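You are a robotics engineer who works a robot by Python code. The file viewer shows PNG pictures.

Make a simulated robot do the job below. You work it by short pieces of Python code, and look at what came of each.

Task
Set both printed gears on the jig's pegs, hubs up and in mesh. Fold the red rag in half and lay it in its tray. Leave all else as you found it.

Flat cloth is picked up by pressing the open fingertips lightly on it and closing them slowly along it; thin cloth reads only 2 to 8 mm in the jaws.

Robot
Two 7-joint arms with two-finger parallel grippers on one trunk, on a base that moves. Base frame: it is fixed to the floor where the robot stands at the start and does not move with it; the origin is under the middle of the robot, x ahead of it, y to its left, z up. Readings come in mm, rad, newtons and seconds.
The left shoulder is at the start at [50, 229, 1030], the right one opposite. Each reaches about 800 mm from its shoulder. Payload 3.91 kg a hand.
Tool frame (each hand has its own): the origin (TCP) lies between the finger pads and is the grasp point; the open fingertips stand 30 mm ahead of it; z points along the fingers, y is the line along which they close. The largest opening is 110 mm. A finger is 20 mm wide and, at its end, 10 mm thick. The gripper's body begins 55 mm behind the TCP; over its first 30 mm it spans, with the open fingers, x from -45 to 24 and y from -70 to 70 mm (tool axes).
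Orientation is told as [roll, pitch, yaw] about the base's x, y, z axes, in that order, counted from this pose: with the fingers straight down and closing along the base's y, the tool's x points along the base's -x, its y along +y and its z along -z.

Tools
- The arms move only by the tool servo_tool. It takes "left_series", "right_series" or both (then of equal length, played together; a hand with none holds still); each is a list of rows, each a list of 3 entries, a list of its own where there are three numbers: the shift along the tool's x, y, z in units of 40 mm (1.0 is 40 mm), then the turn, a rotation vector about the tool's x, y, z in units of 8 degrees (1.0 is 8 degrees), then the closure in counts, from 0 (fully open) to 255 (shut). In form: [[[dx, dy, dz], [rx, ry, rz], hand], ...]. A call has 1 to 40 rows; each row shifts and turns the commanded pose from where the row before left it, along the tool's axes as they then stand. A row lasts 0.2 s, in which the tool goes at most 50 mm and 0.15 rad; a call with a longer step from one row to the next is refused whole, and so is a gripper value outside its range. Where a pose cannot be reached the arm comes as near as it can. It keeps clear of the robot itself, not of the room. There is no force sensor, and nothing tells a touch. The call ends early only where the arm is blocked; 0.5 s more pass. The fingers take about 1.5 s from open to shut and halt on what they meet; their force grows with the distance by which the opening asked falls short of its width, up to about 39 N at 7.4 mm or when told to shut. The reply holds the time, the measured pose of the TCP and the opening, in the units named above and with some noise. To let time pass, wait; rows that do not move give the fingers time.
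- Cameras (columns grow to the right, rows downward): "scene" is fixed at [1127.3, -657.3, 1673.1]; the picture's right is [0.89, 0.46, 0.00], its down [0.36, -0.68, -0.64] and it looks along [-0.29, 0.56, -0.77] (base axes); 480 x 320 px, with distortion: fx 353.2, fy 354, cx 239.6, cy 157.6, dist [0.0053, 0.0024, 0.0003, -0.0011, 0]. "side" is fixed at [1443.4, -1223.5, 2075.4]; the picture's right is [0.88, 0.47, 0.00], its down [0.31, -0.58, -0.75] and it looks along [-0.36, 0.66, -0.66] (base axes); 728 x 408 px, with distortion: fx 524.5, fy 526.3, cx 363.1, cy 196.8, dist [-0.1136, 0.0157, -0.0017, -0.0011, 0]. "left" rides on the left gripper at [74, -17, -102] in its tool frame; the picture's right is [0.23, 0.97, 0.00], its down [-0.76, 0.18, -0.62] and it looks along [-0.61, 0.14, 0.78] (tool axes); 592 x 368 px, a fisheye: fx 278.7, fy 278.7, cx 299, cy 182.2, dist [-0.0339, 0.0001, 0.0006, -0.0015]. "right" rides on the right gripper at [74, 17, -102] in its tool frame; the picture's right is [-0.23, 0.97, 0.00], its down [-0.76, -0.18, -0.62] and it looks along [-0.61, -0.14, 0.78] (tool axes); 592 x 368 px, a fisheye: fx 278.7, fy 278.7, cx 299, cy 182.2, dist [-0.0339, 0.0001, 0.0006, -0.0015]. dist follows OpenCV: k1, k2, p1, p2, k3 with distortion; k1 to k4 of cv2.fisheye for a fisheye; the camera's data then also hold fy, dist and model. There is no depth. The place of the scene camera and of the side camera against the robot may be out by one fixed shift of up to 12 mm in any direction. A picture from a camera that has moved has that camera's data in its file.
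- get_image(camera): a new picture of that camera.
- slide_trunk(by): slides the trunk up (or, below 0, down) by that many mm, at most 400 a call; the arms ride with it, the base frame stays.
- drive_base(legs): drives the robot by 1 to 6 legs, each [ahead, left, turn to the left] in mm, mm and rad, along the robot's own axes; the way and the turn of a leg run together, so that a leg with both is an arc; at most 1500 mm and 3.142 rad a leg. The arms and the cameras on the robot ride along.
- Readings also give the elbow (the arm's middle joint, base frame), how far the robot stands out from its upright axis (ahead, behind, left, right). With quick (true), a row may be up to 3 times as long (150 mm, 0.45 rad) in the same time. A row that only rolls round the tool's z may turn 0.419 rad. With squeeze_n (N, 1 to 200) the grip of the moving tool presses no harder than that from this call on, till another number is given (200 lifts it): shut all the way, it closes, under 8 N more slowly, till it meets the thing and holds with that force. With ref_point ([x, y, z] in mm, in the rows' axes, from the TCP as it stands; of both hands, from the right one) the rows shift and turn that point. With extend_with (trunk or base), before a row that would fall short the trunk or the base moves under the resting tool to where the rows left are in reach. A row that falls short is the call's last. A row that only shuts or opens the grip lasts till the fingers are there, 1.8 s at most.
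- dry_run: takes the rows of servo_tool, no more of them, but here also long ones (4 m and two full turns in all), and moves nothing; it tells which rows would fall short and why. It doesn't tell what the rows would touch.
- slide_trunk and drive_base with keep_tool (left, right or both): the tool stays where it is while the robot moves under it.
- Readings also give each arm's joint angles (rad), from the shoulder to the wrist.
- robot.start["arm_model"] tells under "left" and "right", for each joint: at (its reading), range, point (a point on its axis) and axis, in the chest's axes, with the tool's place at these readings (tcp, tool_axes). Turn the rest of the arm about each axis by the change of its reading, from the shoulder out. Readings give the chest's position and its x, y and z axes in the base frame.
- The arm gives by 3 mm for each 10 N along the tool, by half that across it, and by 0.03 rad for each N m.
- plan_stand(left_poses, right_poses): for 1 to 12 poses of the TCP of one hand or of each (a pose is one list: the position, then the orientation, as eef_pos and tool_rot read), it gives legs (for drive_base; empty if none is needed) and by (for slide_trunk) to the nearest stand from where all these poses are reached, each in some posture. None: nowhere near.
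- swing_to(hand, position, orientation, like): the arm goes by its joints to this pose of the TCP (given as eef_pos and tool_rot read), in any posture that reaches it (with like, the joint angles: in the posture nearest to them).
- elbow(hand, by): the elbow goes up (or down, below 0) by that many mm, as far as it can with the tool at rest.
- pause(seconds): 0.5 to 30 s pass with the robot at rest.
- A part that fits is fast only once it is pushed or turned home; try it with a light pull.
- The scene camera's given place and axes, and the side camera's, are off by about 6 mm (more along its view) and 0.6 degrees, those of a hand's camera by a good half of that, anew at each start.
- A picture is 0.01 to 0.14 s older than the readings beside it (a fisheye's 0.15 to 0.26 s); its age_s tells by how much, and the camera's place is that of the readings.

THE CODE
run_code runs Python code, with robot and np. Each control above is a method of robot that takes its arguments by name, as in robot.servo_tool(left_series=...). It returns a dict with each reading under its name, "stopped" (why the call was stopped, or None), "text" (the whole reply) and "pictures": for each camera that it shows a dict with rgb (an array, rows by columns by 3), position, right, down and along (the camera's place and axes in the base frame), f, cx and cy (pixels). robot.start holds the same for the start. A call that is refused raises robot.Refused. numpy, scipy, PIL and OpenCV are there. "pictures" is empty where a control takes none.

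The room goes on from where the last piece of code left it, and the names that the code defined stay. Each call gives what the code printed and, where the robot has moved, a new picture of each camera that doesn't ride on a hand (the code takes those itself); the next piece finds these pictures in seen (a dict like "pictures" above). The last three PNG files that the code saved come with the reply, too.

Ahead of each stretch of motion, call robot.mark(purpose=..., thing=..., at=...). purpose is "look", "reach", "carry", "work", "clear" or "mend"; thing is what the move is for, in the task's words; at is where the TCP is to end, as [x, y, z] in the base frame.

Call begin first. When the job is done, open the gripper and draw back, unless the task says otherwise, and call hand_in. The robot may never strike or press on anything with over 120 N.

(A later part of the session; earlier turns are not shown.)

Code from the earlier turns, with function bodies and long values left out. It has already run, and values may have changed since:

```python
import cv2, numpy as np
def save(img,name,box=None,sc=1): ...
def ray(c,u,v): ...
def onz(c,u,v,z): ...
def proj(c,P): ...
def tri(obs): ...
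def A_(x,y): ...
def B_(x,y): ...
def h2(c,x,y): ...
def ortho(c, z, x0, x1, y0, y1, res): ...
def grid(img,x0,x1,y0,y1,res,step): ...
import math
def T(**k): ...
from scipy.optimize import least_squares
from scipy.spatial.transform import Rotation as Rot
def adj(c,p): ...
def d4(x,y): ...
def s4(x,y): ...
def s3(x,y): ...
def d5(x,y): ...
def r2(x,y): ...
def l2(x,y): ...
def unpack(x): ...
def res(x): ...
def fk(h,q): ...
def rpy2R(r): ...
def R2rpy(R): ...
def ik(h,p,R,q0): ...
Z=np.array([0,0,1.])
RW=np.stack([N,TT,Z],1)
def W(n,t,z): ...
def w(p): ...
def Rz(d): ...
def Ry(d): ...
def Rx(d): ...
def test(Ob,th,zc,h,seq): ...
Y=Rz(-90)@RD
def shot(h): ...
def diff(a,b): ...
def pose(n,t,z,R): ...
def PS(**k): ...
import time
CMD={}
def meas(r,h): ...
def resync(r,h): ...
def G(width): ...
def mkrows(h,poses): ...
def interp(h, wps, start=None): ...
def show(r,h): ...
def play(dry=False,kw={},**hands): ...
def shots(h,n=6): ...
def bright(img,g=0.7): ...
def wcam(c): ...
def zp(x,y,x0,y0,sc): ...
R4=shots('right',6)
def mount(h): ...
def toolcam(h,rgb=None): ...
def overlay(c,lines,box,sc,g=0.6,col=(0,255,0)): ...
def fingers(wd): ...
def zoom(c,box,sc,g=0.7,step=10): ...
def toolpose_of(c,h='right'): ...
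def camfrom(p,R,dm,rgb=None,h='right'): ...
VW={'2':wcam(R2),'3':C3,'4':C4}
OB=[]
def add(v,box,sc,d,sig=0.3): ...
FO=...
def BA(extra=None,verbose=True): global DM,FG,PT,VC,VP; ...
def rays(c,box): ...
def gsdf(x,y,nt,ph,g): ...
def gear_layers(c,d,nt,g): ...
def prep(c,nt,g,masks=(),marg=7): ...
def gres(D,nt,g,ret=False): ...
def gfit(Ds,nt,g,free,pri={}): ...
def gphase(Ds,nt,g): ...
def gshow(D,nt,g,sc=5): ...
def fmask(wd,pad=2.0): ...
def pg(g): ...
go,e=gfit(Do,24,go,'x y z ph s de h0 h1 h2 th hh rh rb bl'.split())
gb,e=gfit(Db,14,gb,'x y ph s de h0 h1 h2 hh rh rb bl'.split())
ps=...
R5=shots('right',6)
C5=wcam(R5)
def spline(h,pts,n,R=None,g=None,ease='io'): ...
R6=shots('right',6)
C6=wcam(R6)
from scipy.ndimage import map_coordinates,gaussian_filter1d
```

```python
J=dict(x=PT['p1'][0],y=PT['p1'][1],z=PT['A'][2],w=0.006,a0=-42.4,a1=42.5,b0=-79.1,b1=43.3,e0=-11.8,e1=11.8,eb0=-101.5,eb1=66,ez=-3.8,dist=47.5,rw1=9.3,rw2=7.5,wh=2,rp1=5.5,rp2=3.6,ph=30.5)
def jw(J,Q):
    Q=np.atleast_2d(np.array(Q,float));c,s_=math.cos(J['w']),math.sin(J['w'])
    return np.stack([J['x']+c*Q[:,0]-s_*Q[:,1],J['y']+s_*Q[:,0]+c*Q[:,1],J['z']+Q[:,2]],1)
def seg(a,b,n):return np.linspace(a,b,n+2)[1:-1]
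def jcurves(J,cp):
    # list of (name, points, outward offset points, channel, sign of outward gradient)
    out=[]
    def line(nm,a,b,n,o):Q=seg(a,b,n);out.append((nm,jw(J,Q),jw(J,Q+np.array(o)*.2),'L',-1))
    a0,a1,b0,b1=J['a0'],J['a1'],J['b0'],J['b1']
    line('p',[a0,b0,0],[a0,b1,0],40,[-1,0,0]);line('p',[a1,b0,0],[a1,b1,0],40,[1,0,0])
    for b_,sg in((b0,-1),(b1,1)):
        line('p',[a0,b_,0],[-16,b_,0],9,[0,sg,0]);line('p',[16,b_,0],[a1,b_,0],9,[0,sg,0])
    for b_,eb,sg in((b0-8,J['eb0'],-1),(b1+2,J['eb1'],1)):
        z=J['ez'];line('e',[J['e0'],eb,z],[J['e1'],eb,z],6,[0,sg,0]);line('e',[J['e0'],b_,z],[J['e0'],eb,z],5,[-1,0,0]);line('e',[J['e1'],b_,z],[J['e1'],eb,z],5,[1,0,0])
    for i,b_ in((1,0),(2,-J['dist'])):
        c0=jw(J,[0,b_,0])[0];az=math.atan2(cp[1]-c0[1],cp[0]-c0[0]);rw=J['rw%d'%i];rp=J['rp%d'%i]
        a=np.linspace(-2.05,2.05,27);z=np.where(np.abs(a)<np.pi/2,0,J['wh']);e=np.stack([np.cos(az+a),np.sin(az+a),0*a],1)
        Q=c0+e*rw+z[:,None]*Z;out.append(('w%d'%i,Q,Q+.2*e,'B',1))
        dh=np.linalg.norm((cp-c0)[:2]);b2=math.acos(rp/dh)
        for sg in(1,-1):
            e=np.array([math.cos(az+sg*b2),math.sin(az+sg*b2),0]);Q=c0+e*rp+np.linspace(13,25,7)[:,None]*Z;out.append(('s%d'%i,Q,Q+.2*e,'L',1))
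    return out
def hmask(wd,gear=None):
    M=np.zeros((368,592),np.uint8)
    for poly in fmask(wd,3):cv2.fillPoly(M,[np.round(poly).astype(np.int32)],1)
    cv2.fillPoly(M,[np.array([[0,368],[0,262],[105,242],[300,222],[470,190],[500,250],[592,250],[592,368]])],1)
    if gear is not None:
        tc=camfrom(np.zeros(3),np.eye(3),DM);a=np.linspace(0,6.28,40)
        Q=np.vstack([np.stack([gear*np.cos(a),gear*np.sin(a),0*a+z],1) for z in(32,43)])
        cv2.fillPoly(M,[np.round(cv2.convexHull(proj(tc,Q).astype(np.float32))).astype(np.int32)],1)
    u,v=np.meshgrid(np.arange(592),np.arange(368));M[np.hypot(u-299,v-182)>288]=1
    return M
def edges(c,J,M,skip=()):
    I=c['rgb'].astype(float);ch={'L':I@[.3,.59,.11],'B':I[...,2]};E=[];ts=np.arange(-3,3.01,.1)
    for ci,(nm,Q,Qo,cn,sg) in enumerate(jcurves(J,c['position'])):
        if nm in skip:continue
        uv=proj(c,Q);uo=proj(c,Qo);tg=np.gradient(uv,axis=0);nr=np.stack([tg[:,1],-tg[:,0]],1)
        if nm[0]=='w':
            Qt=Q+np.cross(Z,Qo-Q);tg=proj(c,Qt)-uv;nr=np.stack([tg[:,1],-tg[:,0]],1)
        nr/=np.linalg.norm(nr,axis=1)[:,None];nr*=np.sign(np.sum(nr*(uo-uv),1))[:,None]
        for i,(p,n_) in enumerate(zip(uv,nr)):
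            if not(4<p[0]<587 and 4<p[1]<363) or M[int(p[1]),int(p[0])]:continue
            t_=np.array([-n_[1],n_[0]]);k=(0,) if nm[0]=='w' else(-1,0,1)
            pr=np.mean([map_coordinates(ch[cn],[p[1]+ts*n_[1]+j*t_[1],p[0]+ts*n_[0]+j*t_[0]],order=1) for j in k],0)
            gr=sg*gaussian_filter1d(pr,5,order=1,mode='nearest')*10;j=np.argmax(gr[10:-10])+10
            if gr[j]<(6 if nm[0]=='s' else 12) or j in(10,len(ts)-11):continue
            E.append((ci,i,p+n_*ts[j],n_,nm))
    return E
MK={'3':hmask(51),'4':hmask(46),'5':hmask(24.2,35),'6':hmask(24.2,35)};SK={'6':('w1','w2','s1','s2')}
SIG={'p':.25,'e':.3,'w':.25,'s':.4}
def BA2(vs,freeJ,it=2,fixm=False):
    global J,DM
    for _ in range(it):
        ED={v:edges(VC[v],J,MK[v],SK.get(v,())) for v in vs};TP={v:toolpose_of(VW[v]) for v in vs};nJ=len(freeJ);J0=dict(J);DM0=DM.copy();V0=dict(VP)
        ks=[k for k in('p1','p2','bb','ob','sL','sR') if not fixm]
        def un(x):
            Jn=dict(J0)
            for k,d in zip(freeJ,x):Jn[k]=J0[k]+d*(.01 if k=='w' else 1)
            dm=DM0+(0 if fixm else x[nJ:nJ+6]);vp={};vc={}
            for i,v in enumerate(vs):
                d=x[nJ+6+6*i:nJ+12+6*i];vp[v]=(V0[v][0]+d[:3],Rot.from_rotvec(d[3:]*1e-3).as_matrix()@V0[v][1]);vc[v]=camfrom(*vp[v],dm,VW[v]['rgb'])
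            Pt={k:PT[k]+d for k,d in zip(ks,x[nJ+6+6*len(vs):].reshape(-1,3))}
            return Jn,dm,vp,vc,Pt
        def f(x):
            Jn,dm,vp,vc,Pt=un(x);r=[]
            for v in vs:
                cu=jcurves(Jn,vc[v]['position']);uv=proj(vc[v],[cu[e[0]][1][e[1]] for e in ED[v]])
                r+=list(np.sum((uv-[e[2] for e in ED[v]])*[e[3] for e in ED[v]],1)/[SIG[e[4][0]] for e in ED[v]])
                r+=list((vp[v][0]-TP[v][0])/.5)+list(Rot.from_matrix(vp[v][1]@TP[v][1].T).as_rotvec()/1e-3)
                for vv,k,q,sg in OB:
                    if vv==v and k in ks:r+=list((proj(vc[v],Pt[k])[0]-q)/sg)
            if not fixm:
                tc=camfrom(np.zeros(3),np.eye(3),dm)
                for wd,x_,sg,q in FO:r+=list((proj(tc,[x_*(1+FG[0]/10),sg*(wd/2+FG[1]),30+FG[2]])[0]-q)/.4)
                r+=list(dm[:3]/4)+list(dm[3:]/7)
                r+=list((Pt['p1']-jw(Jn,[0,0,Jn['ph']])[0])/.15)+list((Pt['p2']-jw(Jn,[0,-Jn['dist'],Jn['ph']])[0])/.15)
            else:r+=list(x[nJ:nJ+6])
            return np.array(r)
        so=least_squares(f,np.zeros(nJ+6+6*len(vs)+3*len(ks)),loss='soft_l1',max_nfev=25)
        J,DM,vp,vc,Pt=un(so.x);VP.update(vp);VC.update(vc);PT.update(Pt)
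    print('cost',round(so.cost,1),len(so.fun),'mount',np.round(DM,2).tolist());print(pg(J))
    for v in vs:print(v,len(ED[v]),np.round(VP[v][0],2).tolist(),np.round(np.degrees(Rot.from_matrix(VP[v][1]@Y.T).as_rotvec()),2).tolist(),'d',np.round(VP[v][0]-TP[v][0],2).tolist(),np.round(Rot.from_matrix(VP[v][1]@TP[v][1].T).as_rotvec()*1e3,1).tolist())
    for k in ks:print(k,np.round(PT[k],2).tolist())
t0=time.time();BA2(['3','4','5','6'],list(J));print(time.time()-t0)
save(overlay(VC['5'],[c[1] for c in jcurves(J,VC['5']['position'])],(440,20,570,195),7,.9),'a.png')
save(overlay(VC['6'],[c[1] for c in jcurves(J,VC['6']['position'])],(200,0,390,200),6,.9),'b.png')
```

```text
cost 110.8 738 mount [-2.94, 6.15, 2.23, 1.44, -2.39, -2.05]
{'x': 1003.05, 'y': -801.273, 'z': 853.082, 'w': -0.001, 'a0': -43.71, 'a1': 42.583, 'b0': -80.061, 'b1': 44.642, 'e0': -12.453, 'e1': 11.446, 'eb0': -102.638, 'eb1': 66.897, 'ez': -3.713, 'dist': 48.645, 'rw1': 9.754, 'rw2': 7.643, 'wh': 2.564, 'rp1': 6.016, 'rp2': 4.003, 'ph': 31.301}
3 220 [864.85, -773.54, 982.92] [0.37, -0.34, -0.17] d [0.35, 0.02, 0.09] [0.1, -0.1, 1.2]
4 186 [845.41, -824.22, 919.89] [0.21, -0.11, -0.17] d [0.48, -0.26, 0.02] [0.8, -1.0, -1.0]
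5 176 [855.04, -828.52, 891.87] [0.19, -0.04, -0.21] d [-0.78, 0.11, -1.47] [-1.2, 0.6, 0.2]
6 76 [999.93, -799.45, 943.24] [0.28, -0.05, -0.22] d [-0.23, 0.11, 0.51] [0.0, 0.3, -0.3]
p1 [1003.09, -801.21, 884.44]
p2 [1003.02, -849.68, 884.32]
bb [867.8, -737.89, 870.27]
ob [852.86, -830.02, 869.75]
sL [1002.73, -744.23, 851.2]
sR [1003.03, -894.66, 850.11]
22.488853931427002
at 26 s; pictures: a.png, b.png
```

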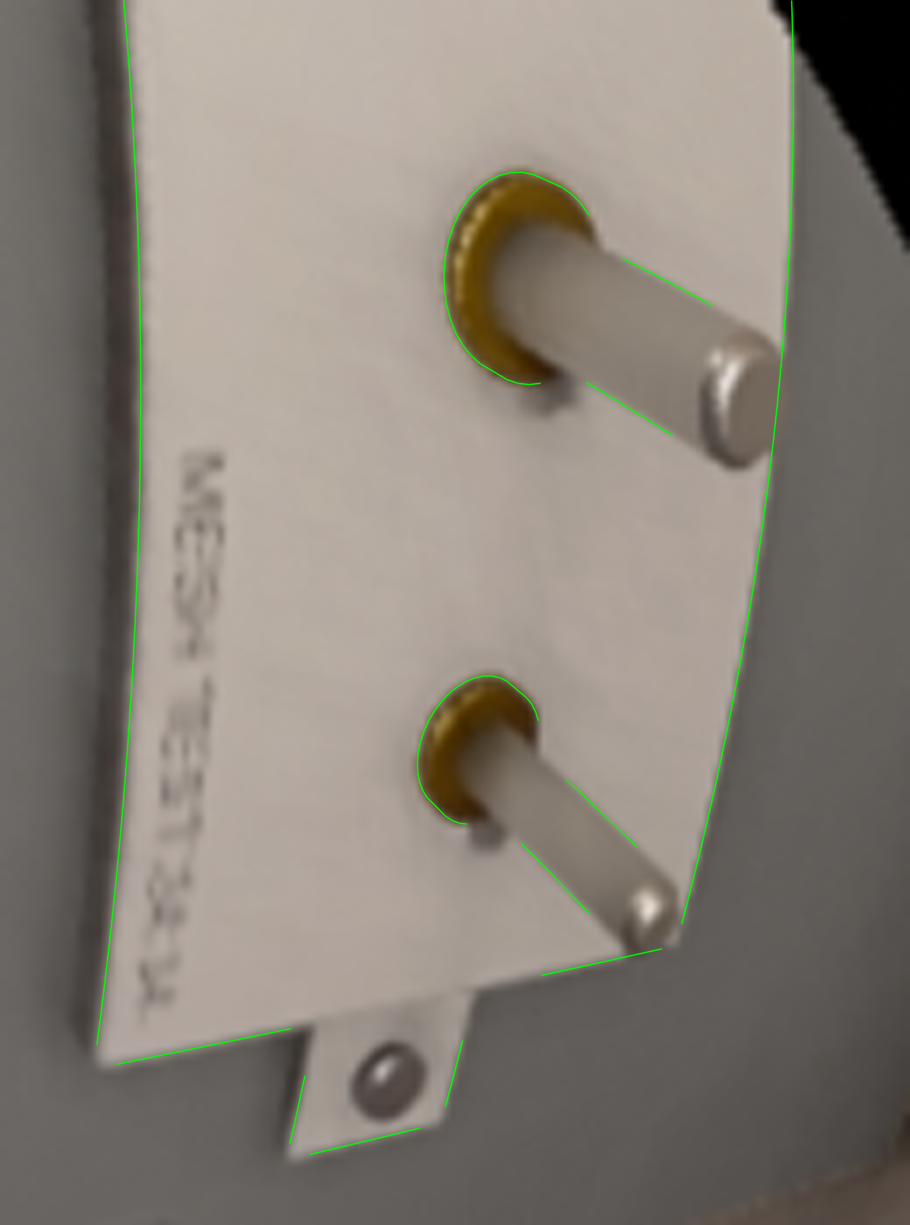

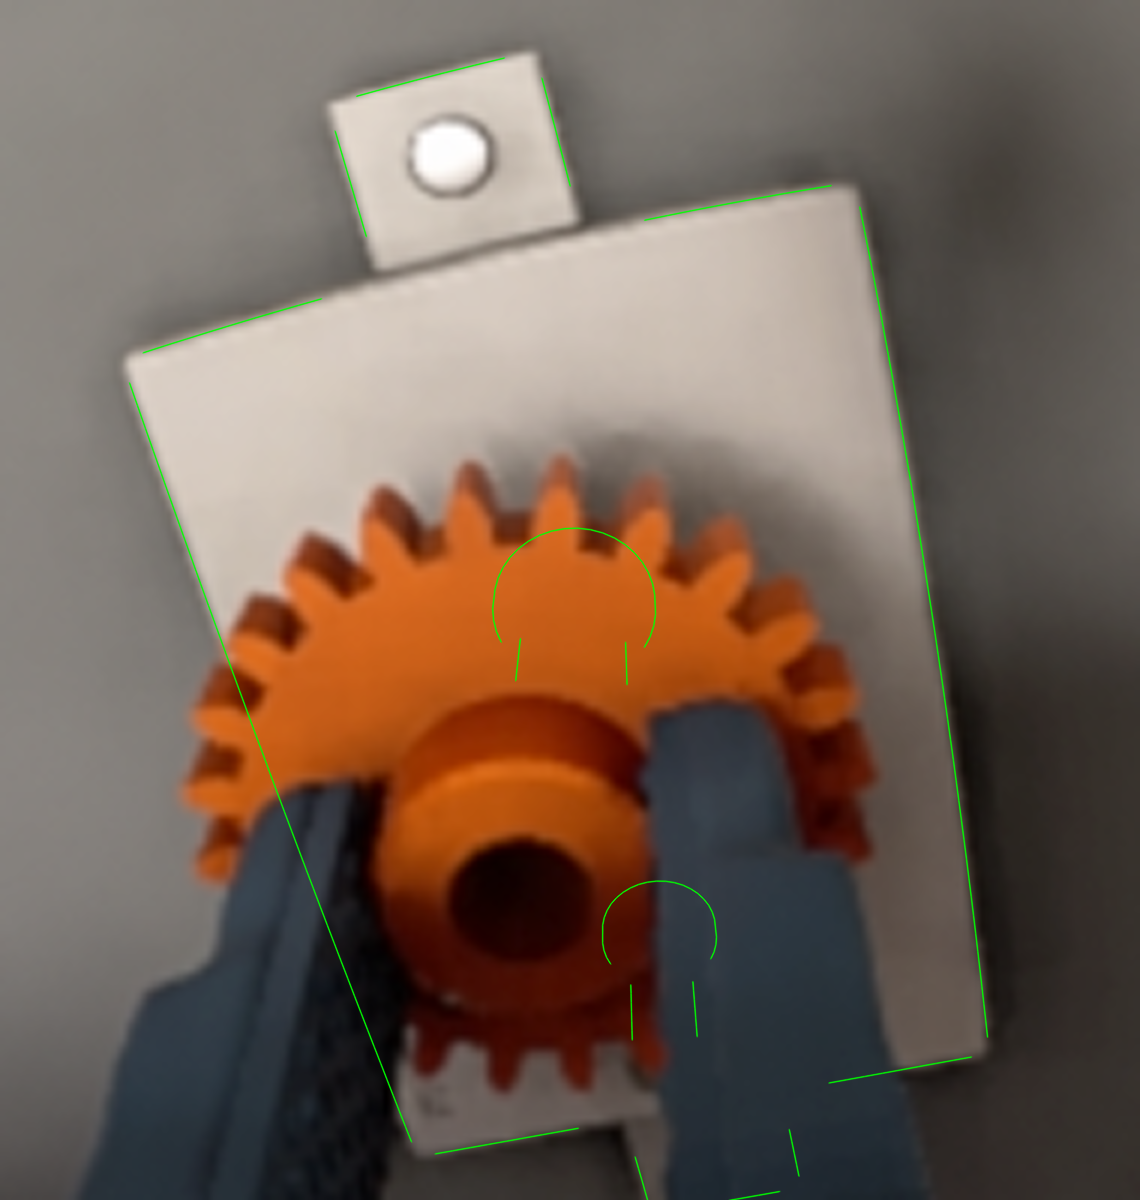

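```python
go.update(x=852.9,y=-830,z=856,s=1.0,rh=13.5,rb=6.2)
Do=[prep(VC['3'],24,go,fmask(51)),prep(VC['4'],24,go,fmask(46))]
go,e=gfit(Do,24,go,'x y z ph s de h0 h1 h2 th hh rh rb bl'.split());print(pg(go),e)
gb.update(x=867.8,y=-738,z=go['z'],th=go['th'],hh=go['hh'],s=go['s'])
Db=[prep(VC['3'],14,gb),prep(VC['6'],14,gb)]
gb,e=gfit(Db,14,gb,'x y z ph s de h0 h1 h2 th hh rh rb bl'.split());print(pg(gb),e)
g5=dict(go,x=855);D5=[prep(VC['5'],24,g5,fmask(24.2,1.5))];g5=gphase(D5,24,g5)
g5,e=gfit(D5,24,g5,'x y ph'.split());print('5',pg(g5),e)
g5b,e=gfit(D5,24,g5,'x y z ph ax ay'.split());print('5 free',pg(g5b),e)
def intool(v,g):return VP[v][1].T@(np.array([g['x'],g['y'],g['z']])-VP[v][0])
GT=intool('5',g5);print('in tool',np.round(GT,2).tolist())
p6=VP['6'][0]+VP['6'][1]@GT
g6=dict(g5,x=p6[0],y=p6[1],z=p6[2]);D6=[prep(VC['6'],24,g6,fmask(24.2,1.5),marg=4)]
g6,e=gfit(D6,24,g6,'x y ph'.split());print('6',pg(g6),e,p6)
g6b,e=gfit(D6,24,g6,'x y z ph ax ay'.split());print('6 free',pg(g6b),e)
save(gshow(D6[0],24,g6),'a.png')
```

```text
{'s': 0.991, 'ad': 2.5, 'de': 2.489, 'h0': 2.208, 'h1': 1.88, 'h2': 0.797, 'th': 9.467, 'hh': 13.859, 'bl': 0.632, 'ph': 0.184, 'ax': 0.0, 'ay': 0.0, 'x': 852.911, 'y': -829.733, 'z': 856.447, 'rh': 13.412, 'rb': 6.093} 6.002790460914168
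{'s': 0.981, 'ad': 2.5, 'de': 2.31, 'h0': 2.393, 'h1': 1.995, 'h2': 0.852, 'th': 9.752, 'hh': 13.608, 'bl': 0.517, 'ph': 0.206, 'ax': 0.0, 'ay': 0.0, 'x': 867.765, 'y': -737.799, 'z': 855.977, 'rh': 9.805, 'rb': 4.136} 5.828388995048036
5 {'s': 0.991, 'ad': 2.5, 'de': 2.489, 'h0': 2.208, 'h1': 1.88, 'h2': 0.797, 'th': 9.467, 'hh': 13.859, 'bl': 0.632, 'ph': 0.187, 'ax': 0.0, 'ay': 0.0, 'x': 854.646, 'y': -829.691, 'z': 856.447, 'rh': 13.412, 'rb': 6.093} 7.526184060834959
5 free {'s': 0.991, 'ad': 2.5, 'de': 2.489, 'h0': 2.208, 'h1': 1.88, 'h2': 0.797, 'th': 9.467, 'hh': 13.859, 'bl': 0.632, 'ph': 0.186, 'ax': -0.004, 'ay': 0.005, 'x': 854.588, 'y': -829.801, 'z': 856.251, 'rh': 13.412, 'rb': 6.093} 7.509363639798271
in tool [-1.29, -0.42, 35.42]
6 {'s': 0.991, 'ad': 2.5, 'de': 2.489, 'h0': 2.208, 'h1': 1.88, 'h2': 0.797, 'th': 9.467, 'hh': 13.859, 'bl': 0.632, 'ph': 0.186, 'ax': 0.0, 'ay': 0.0, 'x': 999.519, 'y': -800.68, 'z': 907.81, 'rh': 13.412, 'rb': 6.093} 10.048431987332023 [ 999.5 -800.6  907.8]
6 free {'s': 0.991, 'ad': 2.5, 'de': 2.489, 'h0': 2.208, 'h1': 1.88, 'h2': 0.797, 'th': 9.467, 'hh': 13.859, 'bl': 0.632, 'ph': 0.186, 'ax': 0.002, 'ay': 0.0, 'x': 999.426, 'y': -800.872, 'z': 907.305, 'rh': 13.412, 'rb': 6.093} 10.026393527671104
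at 26 s; pictures: a.png
```

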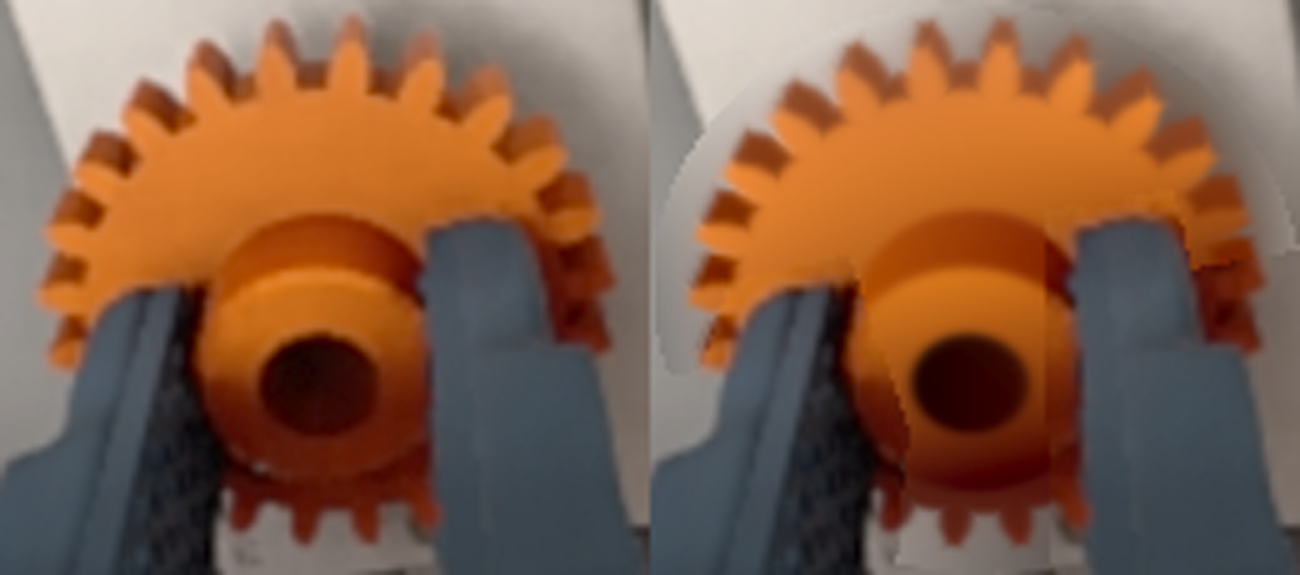

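```python
def loc(v,c,mask,skip=('w1','w2','s1','s2'),init=None):
    VW[v]=c;MK[v]=mask;SK[v]=skip;p,R=toolpose_of(c);VP[v]=(p if init is None else np.array(init,float),R);VC[v]=camfrom(*VP[v],DM,c['rgb'])
    TP=(p,R)
    for it in range(3):
        E=edges(VC[v],J,mask,skip);V0=VP[v];cu=jcurves(J,VC[v]['position']);Q=[cu[e[0]][1][e[1]] for e in E]
        def un(x):return V0[0]+x[:3],Rot.from_rotvec(x[3:]*1e-3).as_matrix()@V0[1]
        def f(x):
            vp=un(x);uv=proj(camfrom(*vp,DM),Q)
            return np.r_[np.sum((uv-[e[2] for e in E])*[e[3] for e in E],1)/[SIG[e[4][0]] for e in E],(vp[0]-TP[0])/1.,Rot.from_matrix(vp[1]@TP[1].T).as_rotvec()/.7e-3]
        so=least_squares(f,np.zeros(6),loss='soft_l1');VP[v]=un(so.x);VC[v]=camfrom(*VP[v],DM,c['rgb'])
    print('view',v,'n',len(E),'cost %.1f'%so.cost,'tool',np.round(VP[v][0],2).tolist(),'cam says',np.round(TP[0],2).tolist(),'cmd',np.round(w(CMD['right'][0]),2).tolist(),'tilt',np.round(np.degrees(Rot.from_matrix(VP[v][1]@Y.T).as_rotvec()),2).tolist())
def held(v,nt,g,GT,wd):
    p=VP[v][0]+VP[v][1]@GT;g=dict(g,x=p[0],y=p[1],z=p[2]);D=[prep(VC[v],nt,g,fmask(wd,1.5),marg=4)]
    a,e=gfit(D,nt,g,'x y ph'.split());b_,e2=gfit(D,nt,a,'x y z ph ax ay'.split())
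    print('gear',[round(a[k],3) for k in('x','y','z','ph')],'free',[round(b_[k],3) for k in('x','y','z','ph','ax','ay')],round(e,1));return a,b_
r=play(right=interp('right',[((1004.3,-800.75,932.5),Y,None,3,'io')]))
R7=shots('right',6);loc('7',wcam(R7),hmask(24.2,35));g7,_=held('7',24,g6,GT,24.2)
```

```text
right at [1003.4 -801.   934.8] cmd [1004.3 -800.7  932.5] rot err deg [0.06, -0.0, -0.33] width 24.2 q [1.497, 1.161, -1.798, 0.967, -1.422, 1.314, -1.691] elbow [ 717.5 -747.6 1196.3] chest [ 485.6 -258.1 1212.3] stopped None
view 7 n 30 cost 5.6 tool [1003.66, -800.97, 932.49] cam says [1003.7, -800.91, 934.01] cmd [1004.3, -800.75, 932.5] tilt [0.15, 0.01, -0.2]
gear [np.float64(1003.232), np.float64(-802.248), np.float64(897.071), np.float64(0.186)] free [np.float64(1003.113), np.float64(-802.47), np.float64(896.559), np.float64(0.186), np.float64(-0.002), np.float64(0.001)] 10.0
at 26 s; pictures: scene, side
```

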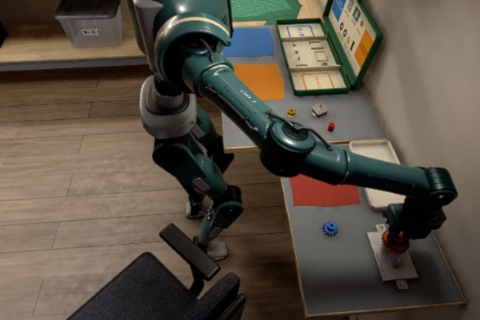

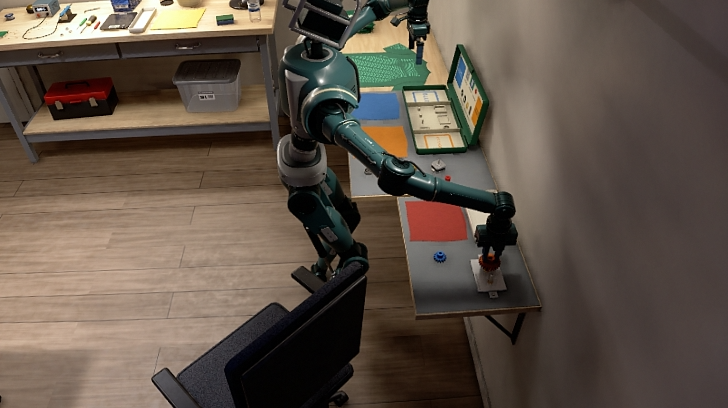

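```python
loc('7',wcam(R7),hmask(24.2,35),init=VP['6'][0]+[3.3,-.55,-10.5]);g7,_=held('7',24,g6,GT,24.2)
E=edges(VC['7'],J,MK['7'],SK['7']);print([ (e[0],e[1]) for e in E])
save(overlay(VC['7'],[c[1] for c in jcurves(J,VC['7']['position'])],(200,0,390,200),6,.9),'a.png')
```

```text
view 7 n 30 cost 5.6 tool [1003.66, -800.97, 932.5] cam says [1003.7, -800.91, 934.01] cmd [1004.3, -800.75, 932.5] tilt [0.15, 0.01, -0.2]
gear [np.float64(1003.232), np.float64(-802.25), np.float64(897.075), np.float64(0.186)] free [np.float64(1003.113), np.float64(-802.472), np.float64(896.563), np.float64(0.186), np.float64(-0.002), np.float64(0.001)] 10.0
[(2, 3), (2, 4), (2, 5), (2, 6), (2, 7), (2, 8), (4, 0), (4, 1), (4, 2), (4, 3), (4, 4), (4, 5), (4, 6), (4, 7), (4, 8), (5, 0), (5, 1), (5, 2), (5, 3), (5, 4), (5, 5), (5, 6), (5, 7), (5, 8), (9, 0), (9, 1), (9, 2), (9, 3), (9, 4), (9, 5)]
at 26 s; pictures: a.png
```

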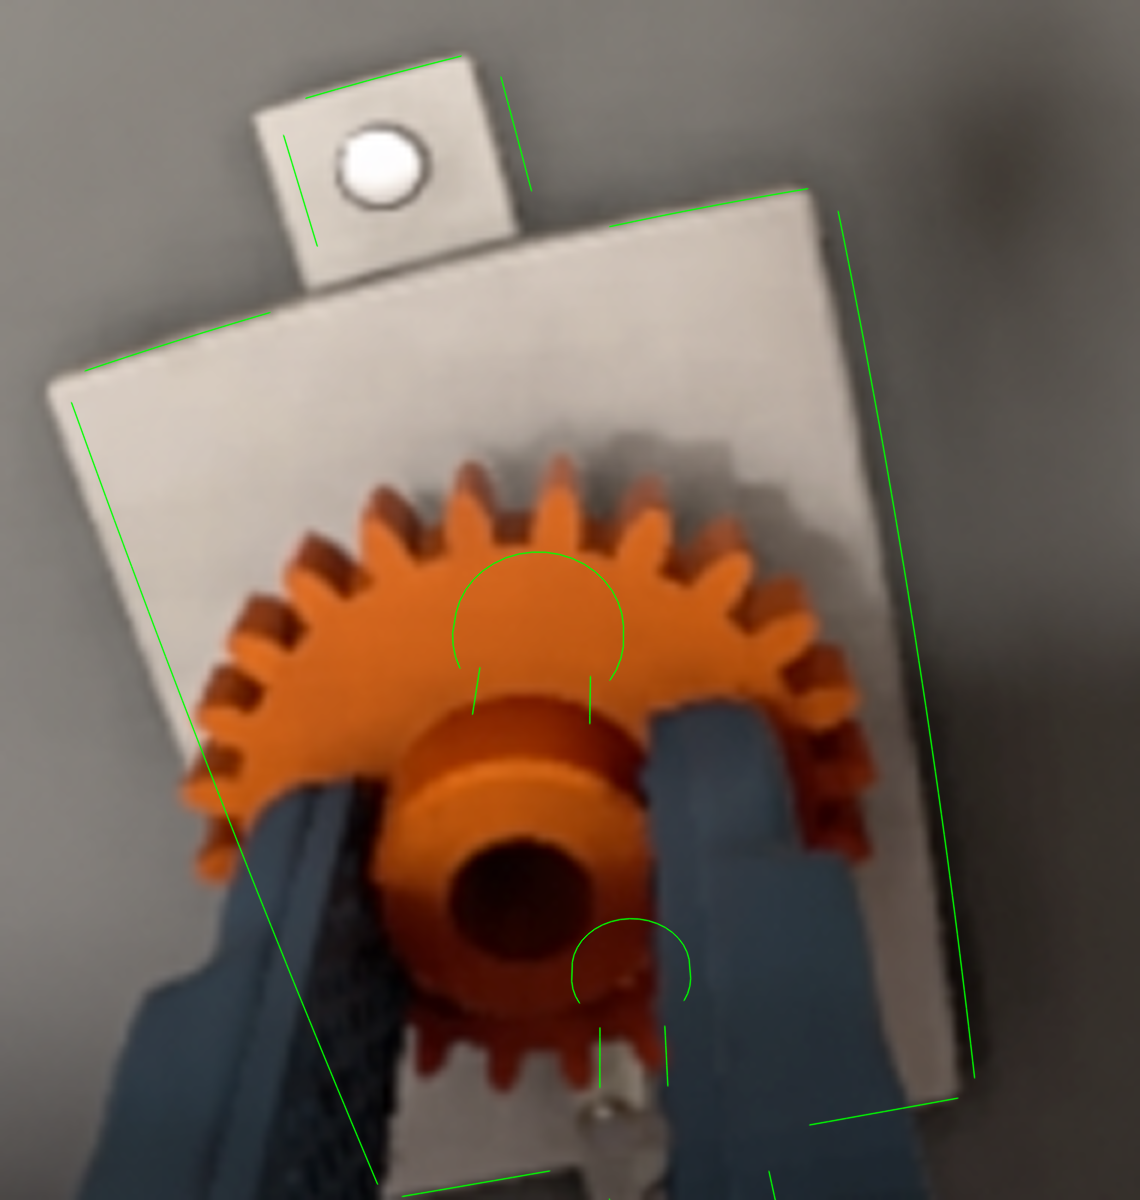

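```python
x=robot.get_image(camera='right');print({k:v for k,v in x.items() if k!='pictures'},x['pictures']['right']['age_s'])
R7b=shots('right',6);print(toolpose_of(wcam(R7b))[0],toolpose_of(wcam(R7))[0])
def shift(a,b,box):
    A=a['rgb'][box[1]:box[3],box[0]:box[2]].mean(2).astype(np.float32);B=b['rgb'][box[1]:box[3],box[0]:box[2]].mean(2).astype(np.float32)
    M=np.eye(2,3,dtype=np.float32);cv2.findTransformECC(A,B,M,cv2.MOTION_TRANSLATION);return np.round(M[:,2],2).tolist()
print(shift(R7,R7b,(200,2,350,70)))
rr=robot.pause(seconds=0.5);show(rr,'right');print(rr['clock'])
R7c=shots('right',6);print(toolpose_of(wcam(R7c))[0],shift(R7,R7c,(200,2,350,70)))
```

```text
{'stopped': None, 'text': 'taken', 'taken': ''} 0.233
[1003.7 -800.9  934. ] [1003.7 -800.9  934. ]
[0.0, -0.0]
right at [1003.5 -801.1  934.7] cmd [1004.3 -800.7  932.5] rot err deg [0.11, 0.17, -0.27] width 24.2 q [1.497, 1.161, -1.798, 0.967, -1.422, 1.316, -1.691] elbow [ 718.4 -744.5 1196.3] chest [ 485.8 -258.3 1212.1] stopped None
26.9
[1003.8 -801.   934. ] [0.029999999329447746, 0.05999999865889549]
at 27 s; pictures: scene, side
```

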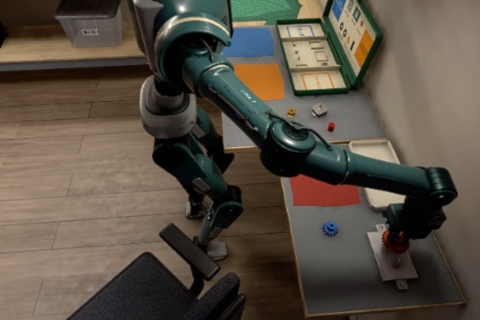

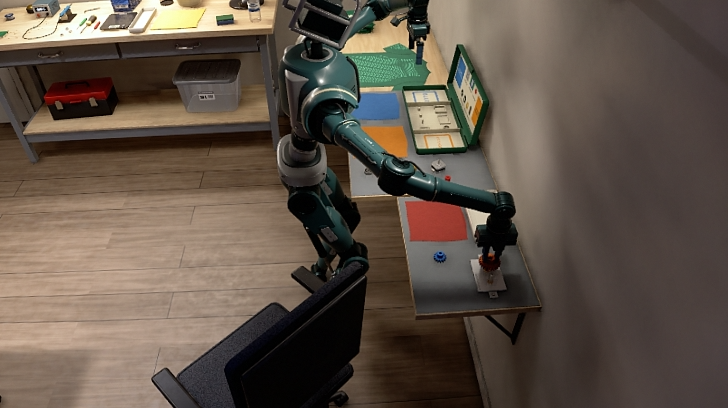

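```python
print(R4['pos_sd'],R5['pos_sd'],R6['pos_sd'],R7['pos_sd'])
loc('7',wcam(R7c),hmask(24.2,35),init=[1006,-801,932.5])
import inspect
PSIG={'6':3.,'4':1.,'3':.7}
def BA2(vs,freeJ,it=2):
    global J,DM
    for _ in range(it):
        ED={v:edges(VC[v],J,MK[v],SK.get(v,())) for v in vs};TP={v:toolpose_of(VW[v]) for v in vs};nJ=len(freeJ);J0=dict(J);DM0=DM.copy();V0=dict(VP)
        ks=['p1','p2','bb','ob','sL','sR']
        EA={v:(np.array([e[2] for e in ED[v]]),np.array([e[3] for e in ED[v]]),np.array([SIG[e[4][0]] for e in ED[v]])) for v in vs}
        def un(x):
            Jn=dict(J0)
            for k,d in zip(freeJ,x):Jn[k]=J0[k]+d*(.01 if k=='w' else 1)
            dm=DM0+x[nJ:nJ+6];vp={};vc={}
            for i,v in enumerate(vs):
                d=x[nJ+6+6*i:nJ+12+6*i];vp[v]=(V0[v][0]+d[:3],Rot.from_rotvec(d[3:]*1e-3).as_matrix()@V0[v][1]);vc[v]=camfrom(*vp[v],dm,VW[v]['rgb'])
            Pt={k:PT[k]+d for k,d in zip(ks,x[nJ+6+6*len(vs):].reshape(-1,3))}
            return Jn,dm,vp,vc,Pt
        def f(x):
            Jn,dm,vp,vc,Pt=un(x);r=[]
            for v in vs:
                cu=jcurves(Jn,vc[v]['position']);uv=proj(vc[v],[cu[e[0]][1][e[1]] for e in ED[v]])
                r+=list(np.sum((uv-EA[v][0])*EA[v][1],1)/EA[v][2])
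                r+=list((vp[v][0]-TP[v][0])/PSIG.get(v,.4))+list(Rot.from_matrix(vp[v][1]@TP[v][1].T).as_rotvec()/1.2e-3)
                for vv,k,q,sg in OB:
                    if vv==v and k in ks:r+=list((proj(vc[v],Pt[k])[0]-q)/sg)
            tc=camfrom(np.zeros(3),np.eye(3),dm)
            for wd,x_,sg,q in FO:r+=list((proj(tc,[x_*(1+FG[0]/10),sg*(wd/2+FG[1]),30+FG[2]])[0]-q)/.4)
            r+=list(dm[:3]/4)+list(dm[3:]/7)
            r+=list((Pt['p1']-jw(Jn,[0,0,Jn['ph']])[0])/.15)+list((Pt['p2']-jw(Jn,[0,-Jn['dist'],Jn['ph']])[0])/.15)
            return np.array(r)
        so=least_squares(f,np.zeros(nJ+6+6*len(vs)+3*len(ks)),loss='soft_l1',max_nfev=25)
        J,DM,vp,vc,Pt=un(so.x);VP.update(vp);VC.update(vc);PT.update(Pt)
    print('cost',round(so.cost,1),len(so.fun),'mount',np.round(DM,2).tolist());print(pg(J))
    for v in vs:print(v,len(ED[v]),np.round(VP[v][0],2).tolist(),np.round(np.degrees(Rot.from_matrix(VP[v][1]@Y.T).as_rotvec()),2).tolist(),'d',np.round(VP[v][0]-TP[v][0],2).tolist(),np.round(Rot.from_matrix(VP[v][1]@TP[v][1].T).as_rotvec()*1e3,1).tolist())
    for k in ks:print(k,np.round(PT[k],2).tolist())
BA2(['3','4','5','6','7'],list(J))
def refit_gears():
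    global go,gb,g5,GT
    go.update(x=PT['ob'][0],y=PT['ob'][1],z=PT['ob'][2]-13.7)
    Do=[prep(VC['3'],24,go,fmask(51)),prep(VC['4'],24,go,fmask(46))]
    go,e=gfit(Do,24,go,'x y z ph s th hh rh rb'.split());print(pg(go),e)
    gb.update(x=PT['bb'][0],y=PT['bb'][1],z=go['z'])
    Db=[prep(VC[v],14,gb) for v in '367']
    gb,e=gfit(Db,14,gb,'x y z ph s th hh rh rb'.split());print(pg(gb),e)
    g5=dict(go,x=VP['5'][0][0]-.4);D5=[prep(VC['5'],24,g5,fmask(24.2,1.5))]
    g5,e=gfit(D5,24,g5,'x y ph'.split());GT=intool('5',g5);print('in tool',np.round(GT,2).tolist())
refit_gears()
g7,_=held('7',24,g5,GT,24.2)
save(overlay(VC['7'],[c[1] for c in jcurves(J,VC['7']['position'])],(200,0,390,200),6,.9),'a.png')
```

```text
[0. 0. 0.] [0. 0. 0.] [0. 0. 0.] [0. 0. 0.]
view 7 n 72 cost 17.4 tool [1006.24, -800.99, 932.36] cam says [1003.76, -800.99, 934.01] cmd [1004.3, -800.75, 932.5] tilt [0.18, 0.08, -0.27]
cost 119.1 817 mount [-2.97, 5.94, 2.16, 0.46, -1.96, -3.04]
{'x': 1001.185, 'y': -800.127, 'z': 857.268, 'w': 0.0, 'a0': -42.967, 'a1': 41.874, 'b0': -78.649, 'b1': 43.924, 'e0': -12.229, 'e1': 11.197, 'eb0': -100.801, 'eb1': 65.857, 'ez': -3.622, 'dist': 47.794, 'rw1': 9.59, 'rw2': 7.522, 'wh': 2.494, 'rp1': 5.912, 'rp2': 3.936, 'ph': 30.719}
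3 221 [864.85, -774.28, 983.08] [0.36, -0.33, -0.14] d [0.35, -0.72, 0.25] [-0.0, 0.2, 1.8]
4 186 [845.91, -824.14, 920.94] [0.2, -0.12, -0.15] d [0.97, -0.19, 1.07] [0.5, -1.2, -0.6]
5 176 [855.43, -828.35, 893.42] [0.15, -0.04, -0.18] d [-0.4, 0.28, 0.08] [-1.9, 0.6, 0.7]
6 76 [997.66, -799.52, 944.23] [0.28, -0.05, -0.2] d [-2.5, 0.04, 1.51] [0.1, 0.2, 0.0]
7 72 [1003.86, -801.03, 933.58] [0.2, 0.07, -0.28] d [0.11, -0.04, -0.43] [0.6, -0.1, -1.7]
p1 [1001.22, -800.07, 888.05]
p2 [1001.22, -847.69, 887.92]
bb [868.13, -737.98, 874.13]
ob [853.73, -828.16, 874.3]
sL [1000.78, -744.01, 855.43]
sR [1001.28, -891.84, 854.38]
{'s': 0.972, 'ad': 2.5, 'de': 2.489, 'h0': 2.208, 'h1': 1.88, 'h2': 0.797, 'th': 9.306, 'hh': 13.636, 'bl': 0.632, 'ph': 0.185, 'ax': 0.0, 'ay': 0.0, 'x': 853.721, 'y': -828.239, 'z': 860.536, 'rh': 13.176, 'rb': 5.986} 6.053887237437301
{'s': 0.963, 'ad': 2.5, 'de': 2.31, 'h0': 2.393, 'h1': 1.995, 'h2': 0.852, 'th': 9.54, 'hh': 13.45, 'bl': 0.517, 'ph': 0.207, 'ax': 0.0, 'ay': 0.0, 'x': 868.11, 'y': -737.848, 'z': 860.105, 'rh': 9.676, 'rb': 4.026} 6.127933485322964
in tool [0.06, 0.01, 32.89]
gear [np.float64(1003.836), np.float64(-800.947), np.float64(900.693), np.float64(0.186)] free [np.float64(1003.683), np.float64(-801.22), np.float64(900.062), np.float64(0.185), np.float64(-0.003), np.float64(0.001)] 10.2
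at 27 s; pictures: a.png
```

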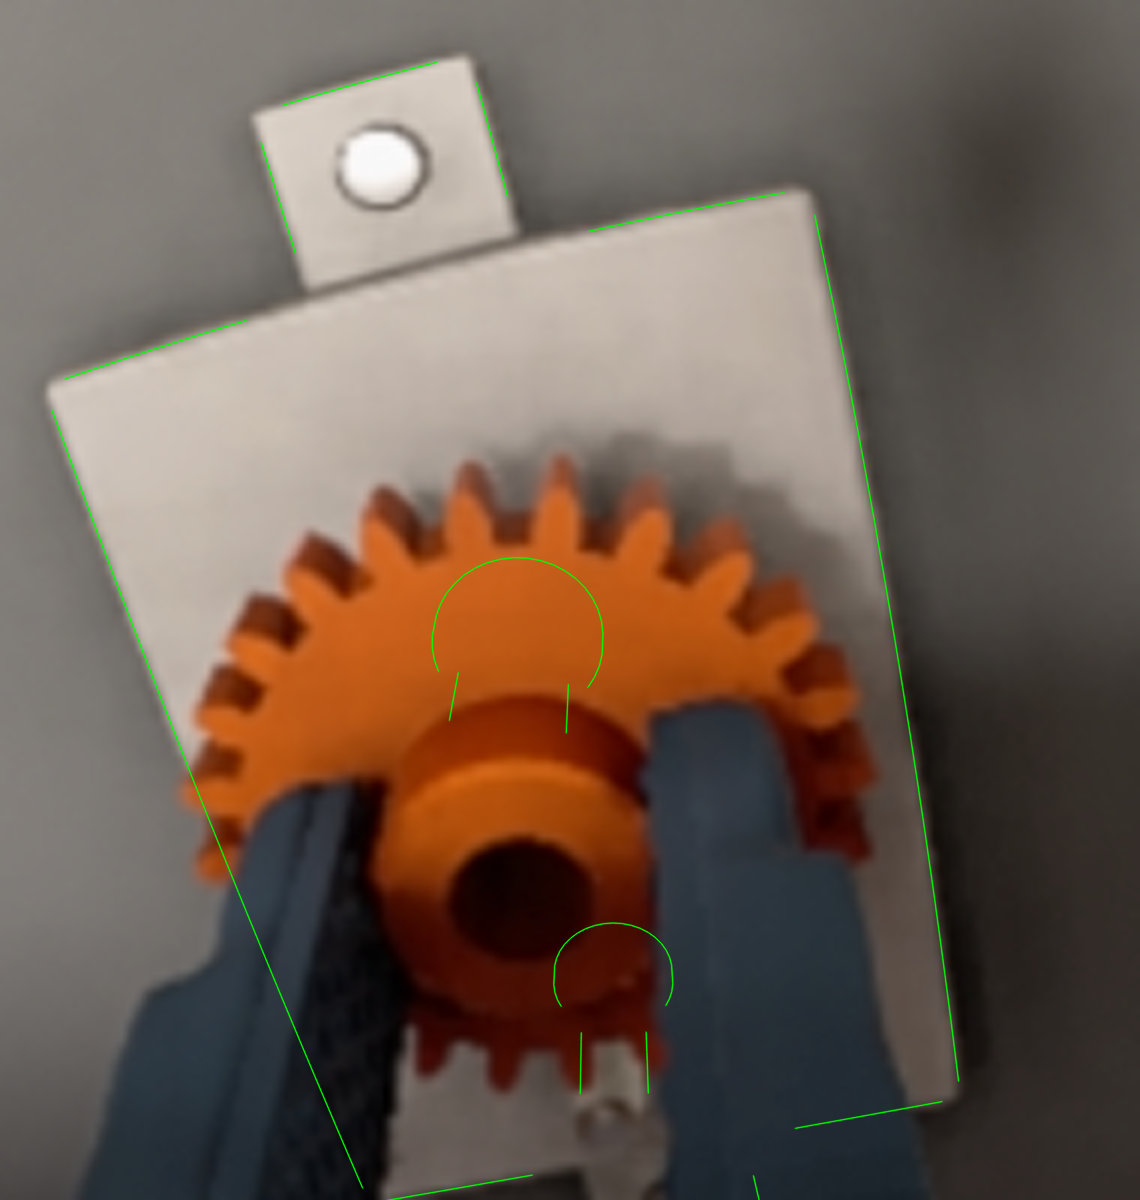

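```python
def rel(h,d,n=2,g=None,rot=None,ease='io',hold=1):
    p=w(CMD[h][0])+d;R=RW.T@CMD[h][1]
    if rot is not None:R=rot@R
    ps=interp(h,[(p,R,g,n,ease)]);return ps+[ps[-1]]*hold
def look(v,mask,skip=('w1','w2','s1','s2')):
    c=shots('right',4);loc(v,wcam(c),mask,skip);return c
r=play(right=rel('right',[-2.8,.9,-.5],1,hold=2))
R8=look('8',hmask(24.2,35));g8,_=held('8',24,g5,GT,24.2)
```

```text
right at [1002.  -799.6  934. ] cmd [1001.5 -799.8  932. ] rot err deg [0.11, 0.06, -0.16] width 24.2 q [1.497, 1.173, -1.798, 0.991, -1.428, 1.311, -1.679] elbow [ 714.8 -748.3 1195.8] chest [ 484.7 -257.9 1212.8] stopped None
view 8 n 72 cost 11.3 tool [1003.19, -799.57, 933.49] cam says [1001.38, -799.61, 932.24] cmd [1001.5, -799.85, 932.0] tilt [0.14, 0.04, -0.15]
gear [np.float64(1003.191), np.float64(-799.544), np.float64(900.606), np.float64(0.188)] free [np.float64(1003.007), np.float64(-799.869), np.float64(899.867), np.float64(0.187), np.float64(-0.006), np.float64(0.002)] 10.1
at 28 s; pictures: scene, side
```

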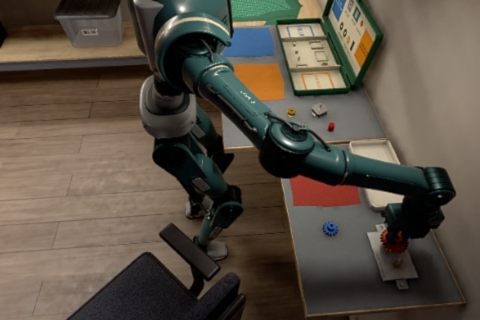

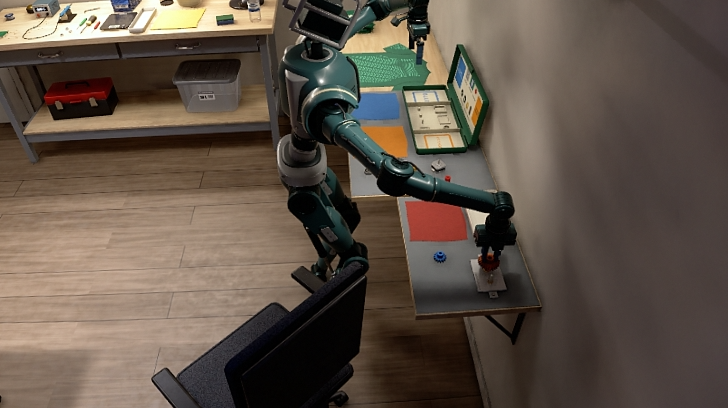

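```python
rr=robot.pause(seconds=0.5);show(rr,'right');print(rr['clock'])
R8b=look('8',hmask(24.2,35));g8,_=held('8',24,g5,GT,24.2)
```

```text
right at [1001.9 -799.6  933.7] cmd [1001.5 -799.8  932. ] rot err deg [0.11, 0.17, -0.16] width 24.2 q [1.497, 1.173, -1.799, 0.991, -1.428, 1.311, -1.679] elbow [ 714.8 -748.3 1195.8] chest [ 484.8 -258.  1212.9] stopped None
28.1
view 8 n 72 cost 11.2 tool [1001.48, -799.32, 932.03] cam says [1001.3, -799.62, 931.96] cmd [1001.5, -799.85, 932.0] tilt [0.14, 0.08, -0.18]
gear [np.float64(1001.439), np.float64(-799.274), np.float64(899.148), np.float64(0.187)] free [np.float64(1001.301), np.float64(-799.524), np.float64(898.592), np.float64(0.187), np.float64(-0.005), np.float64(0.001)] 9.6
at 28 s; pictures: scene, side
```

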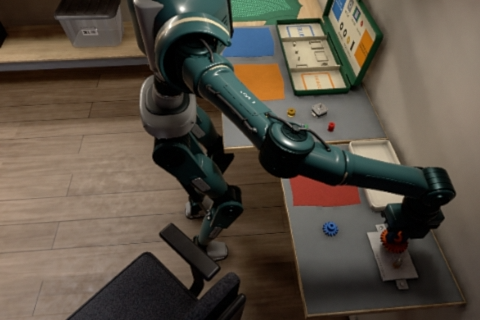

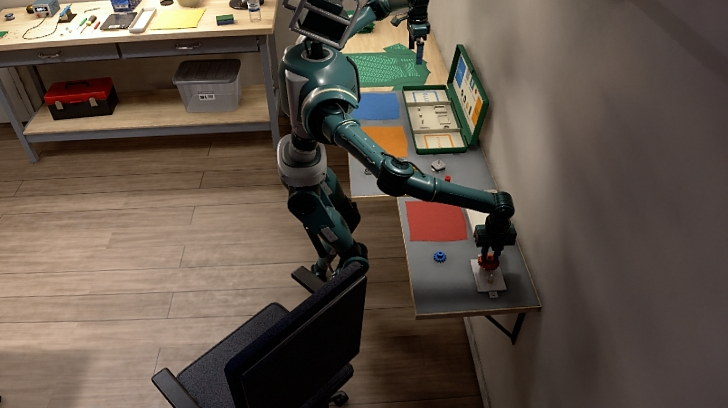

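```python
def look(v,mask,skip=('w1','w2','s1','s2')):
    rr=robot.pause(seconds=0.5)
    c=shots('right',4);loc(v,wcam(c),mask,skip);return c
p=w(CMD['right'][0])
ps=interp('right',[(p+[-.3,-.6,-.5],Y,None,1),(p+[-.3,-.6,-8],Y,None,5)])
r=play(right=ps)
R9=look('9',hmask(24.2,35));g9,_=held('9',24,g5,GT,24.2)
save(overlay(VC['9'],[c[1] for c in jcurves(J,VC['9']['position'])],(200,0,390,200),5,.9),'a.png')
```

```text
right at [1001.2 -800.9  925.1] cmd [1001.2 -800.4  924. ] rot err deg [0.29, 0.06, -0.21] width 24.2 q [1.478, 1.168, -1.798, 0.979, -1.417, 1.292, -1.689] elbow [ 716.8 -750.3 1195.4] chest [ 484.8 -257.8 1212.9] stopped None
view 9 n 72 cost 10.5 tool [1000.83, -800.0, 924.46] cam says [1000.39, -800.74, 923.67] cmd [1001.2, -800.45, 924.0] tilt [0.38, -0.12, -0.19]
gear [np.float64(1000.874), np.float64(-799.821), np.float64(891.578), np.float64(0.187)] free [np.float64(1000.77), np.float64(-800.027), np.float64(891.069), np.float64(0.188), np.float64(-0.0), np.float64(-0.004)] 9.8
at 30 s; pictures: scene, side, a.png
```

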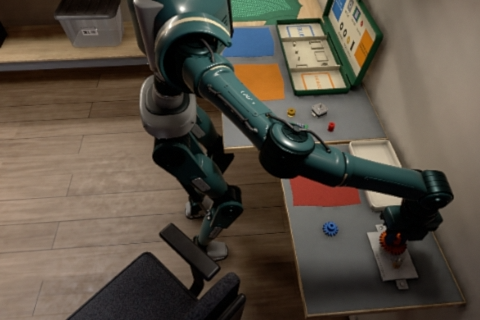

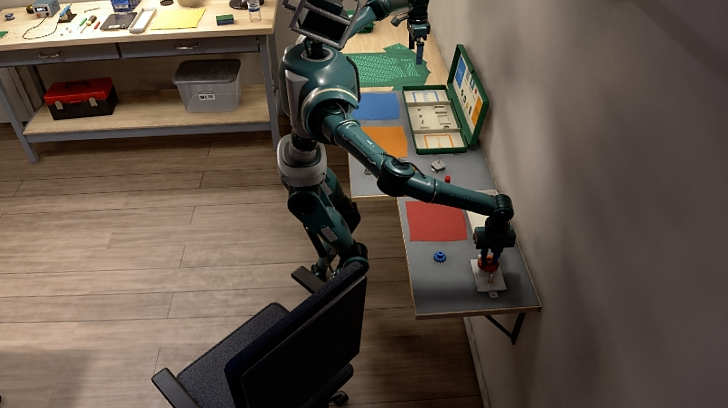

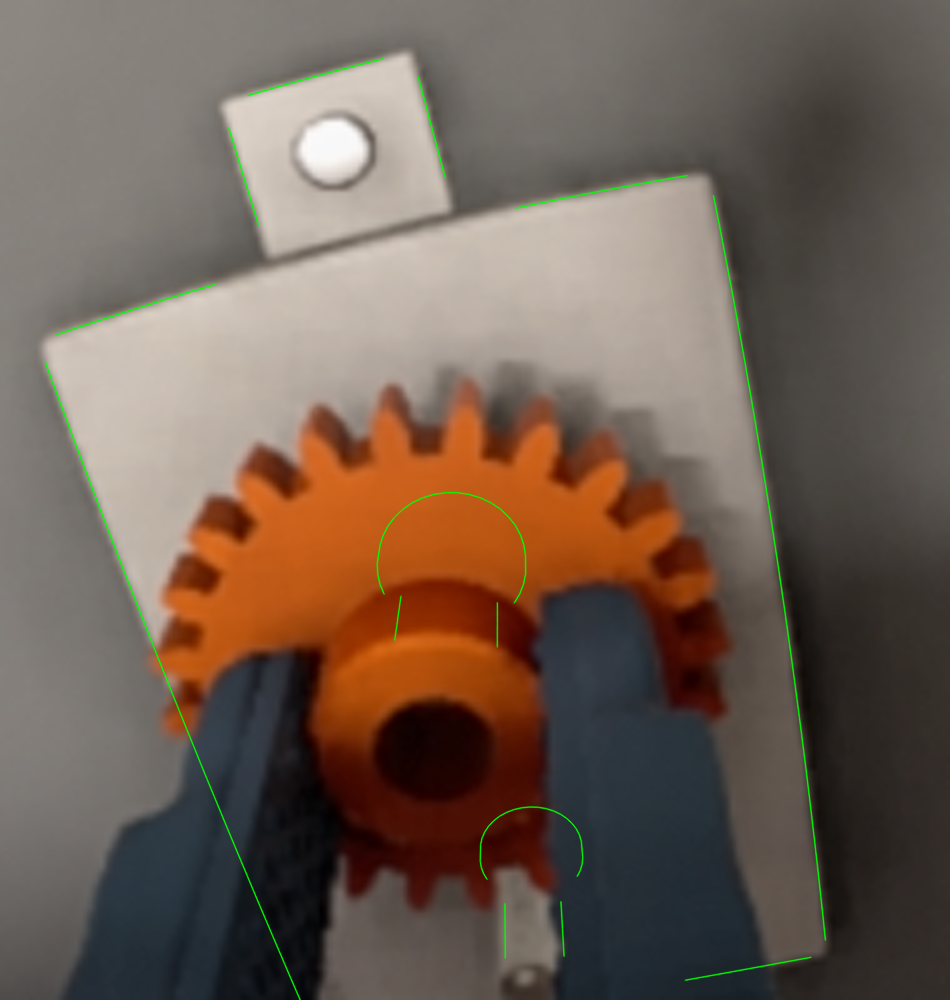

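```python
robot.mark(purpose='work',thing='orange gear',at=[float(x) for x in W(1001.2,-800.4,901)])
r=play(right=rel('right',[0,0,-23],7,hold=0))
R10=look('10',hmask(24.2,35));g10,_=held('10',24,g5,GT,24.2)
save(overlay(VC['10'],[c[1] for c in jcurves(J,VC['10']['position'])],(180,0,400,230),5,.9),'a.png')
```

```text
right at [1001.9 -799.4  904. ] cmd [1001.2 -800.4  901. ] rot err deg [0.06, -0.06, -0.33] width 24.2 q [1.426, 1.147, -1.798, 0.949, -1.403, 1.244, -1.698] elbow [ 720.3 -743.2 1188.4] chest [ 484.5 -257.7 1213. ] stopped None
view 10 n 76 cost 11.6 tool [1000.72, -799.9, 903.63] cam says [999.91, -799.45, 904.75] cmd [1001.2, -800.45, 901.0] tilt [0.23, -0.15, -0.29]
gear [np.float64(1000.85), np.float64(-799.757), np.float64(870.745), np.float64(0.187)] free [np.float64(1000.663), np.float64(-800.015), np.float64(870.204), np.float64(0.186), np.float64(-0.014), np.float64(-0.001)] 11.6
at 32 s; pictures: scene, side, a.png
```

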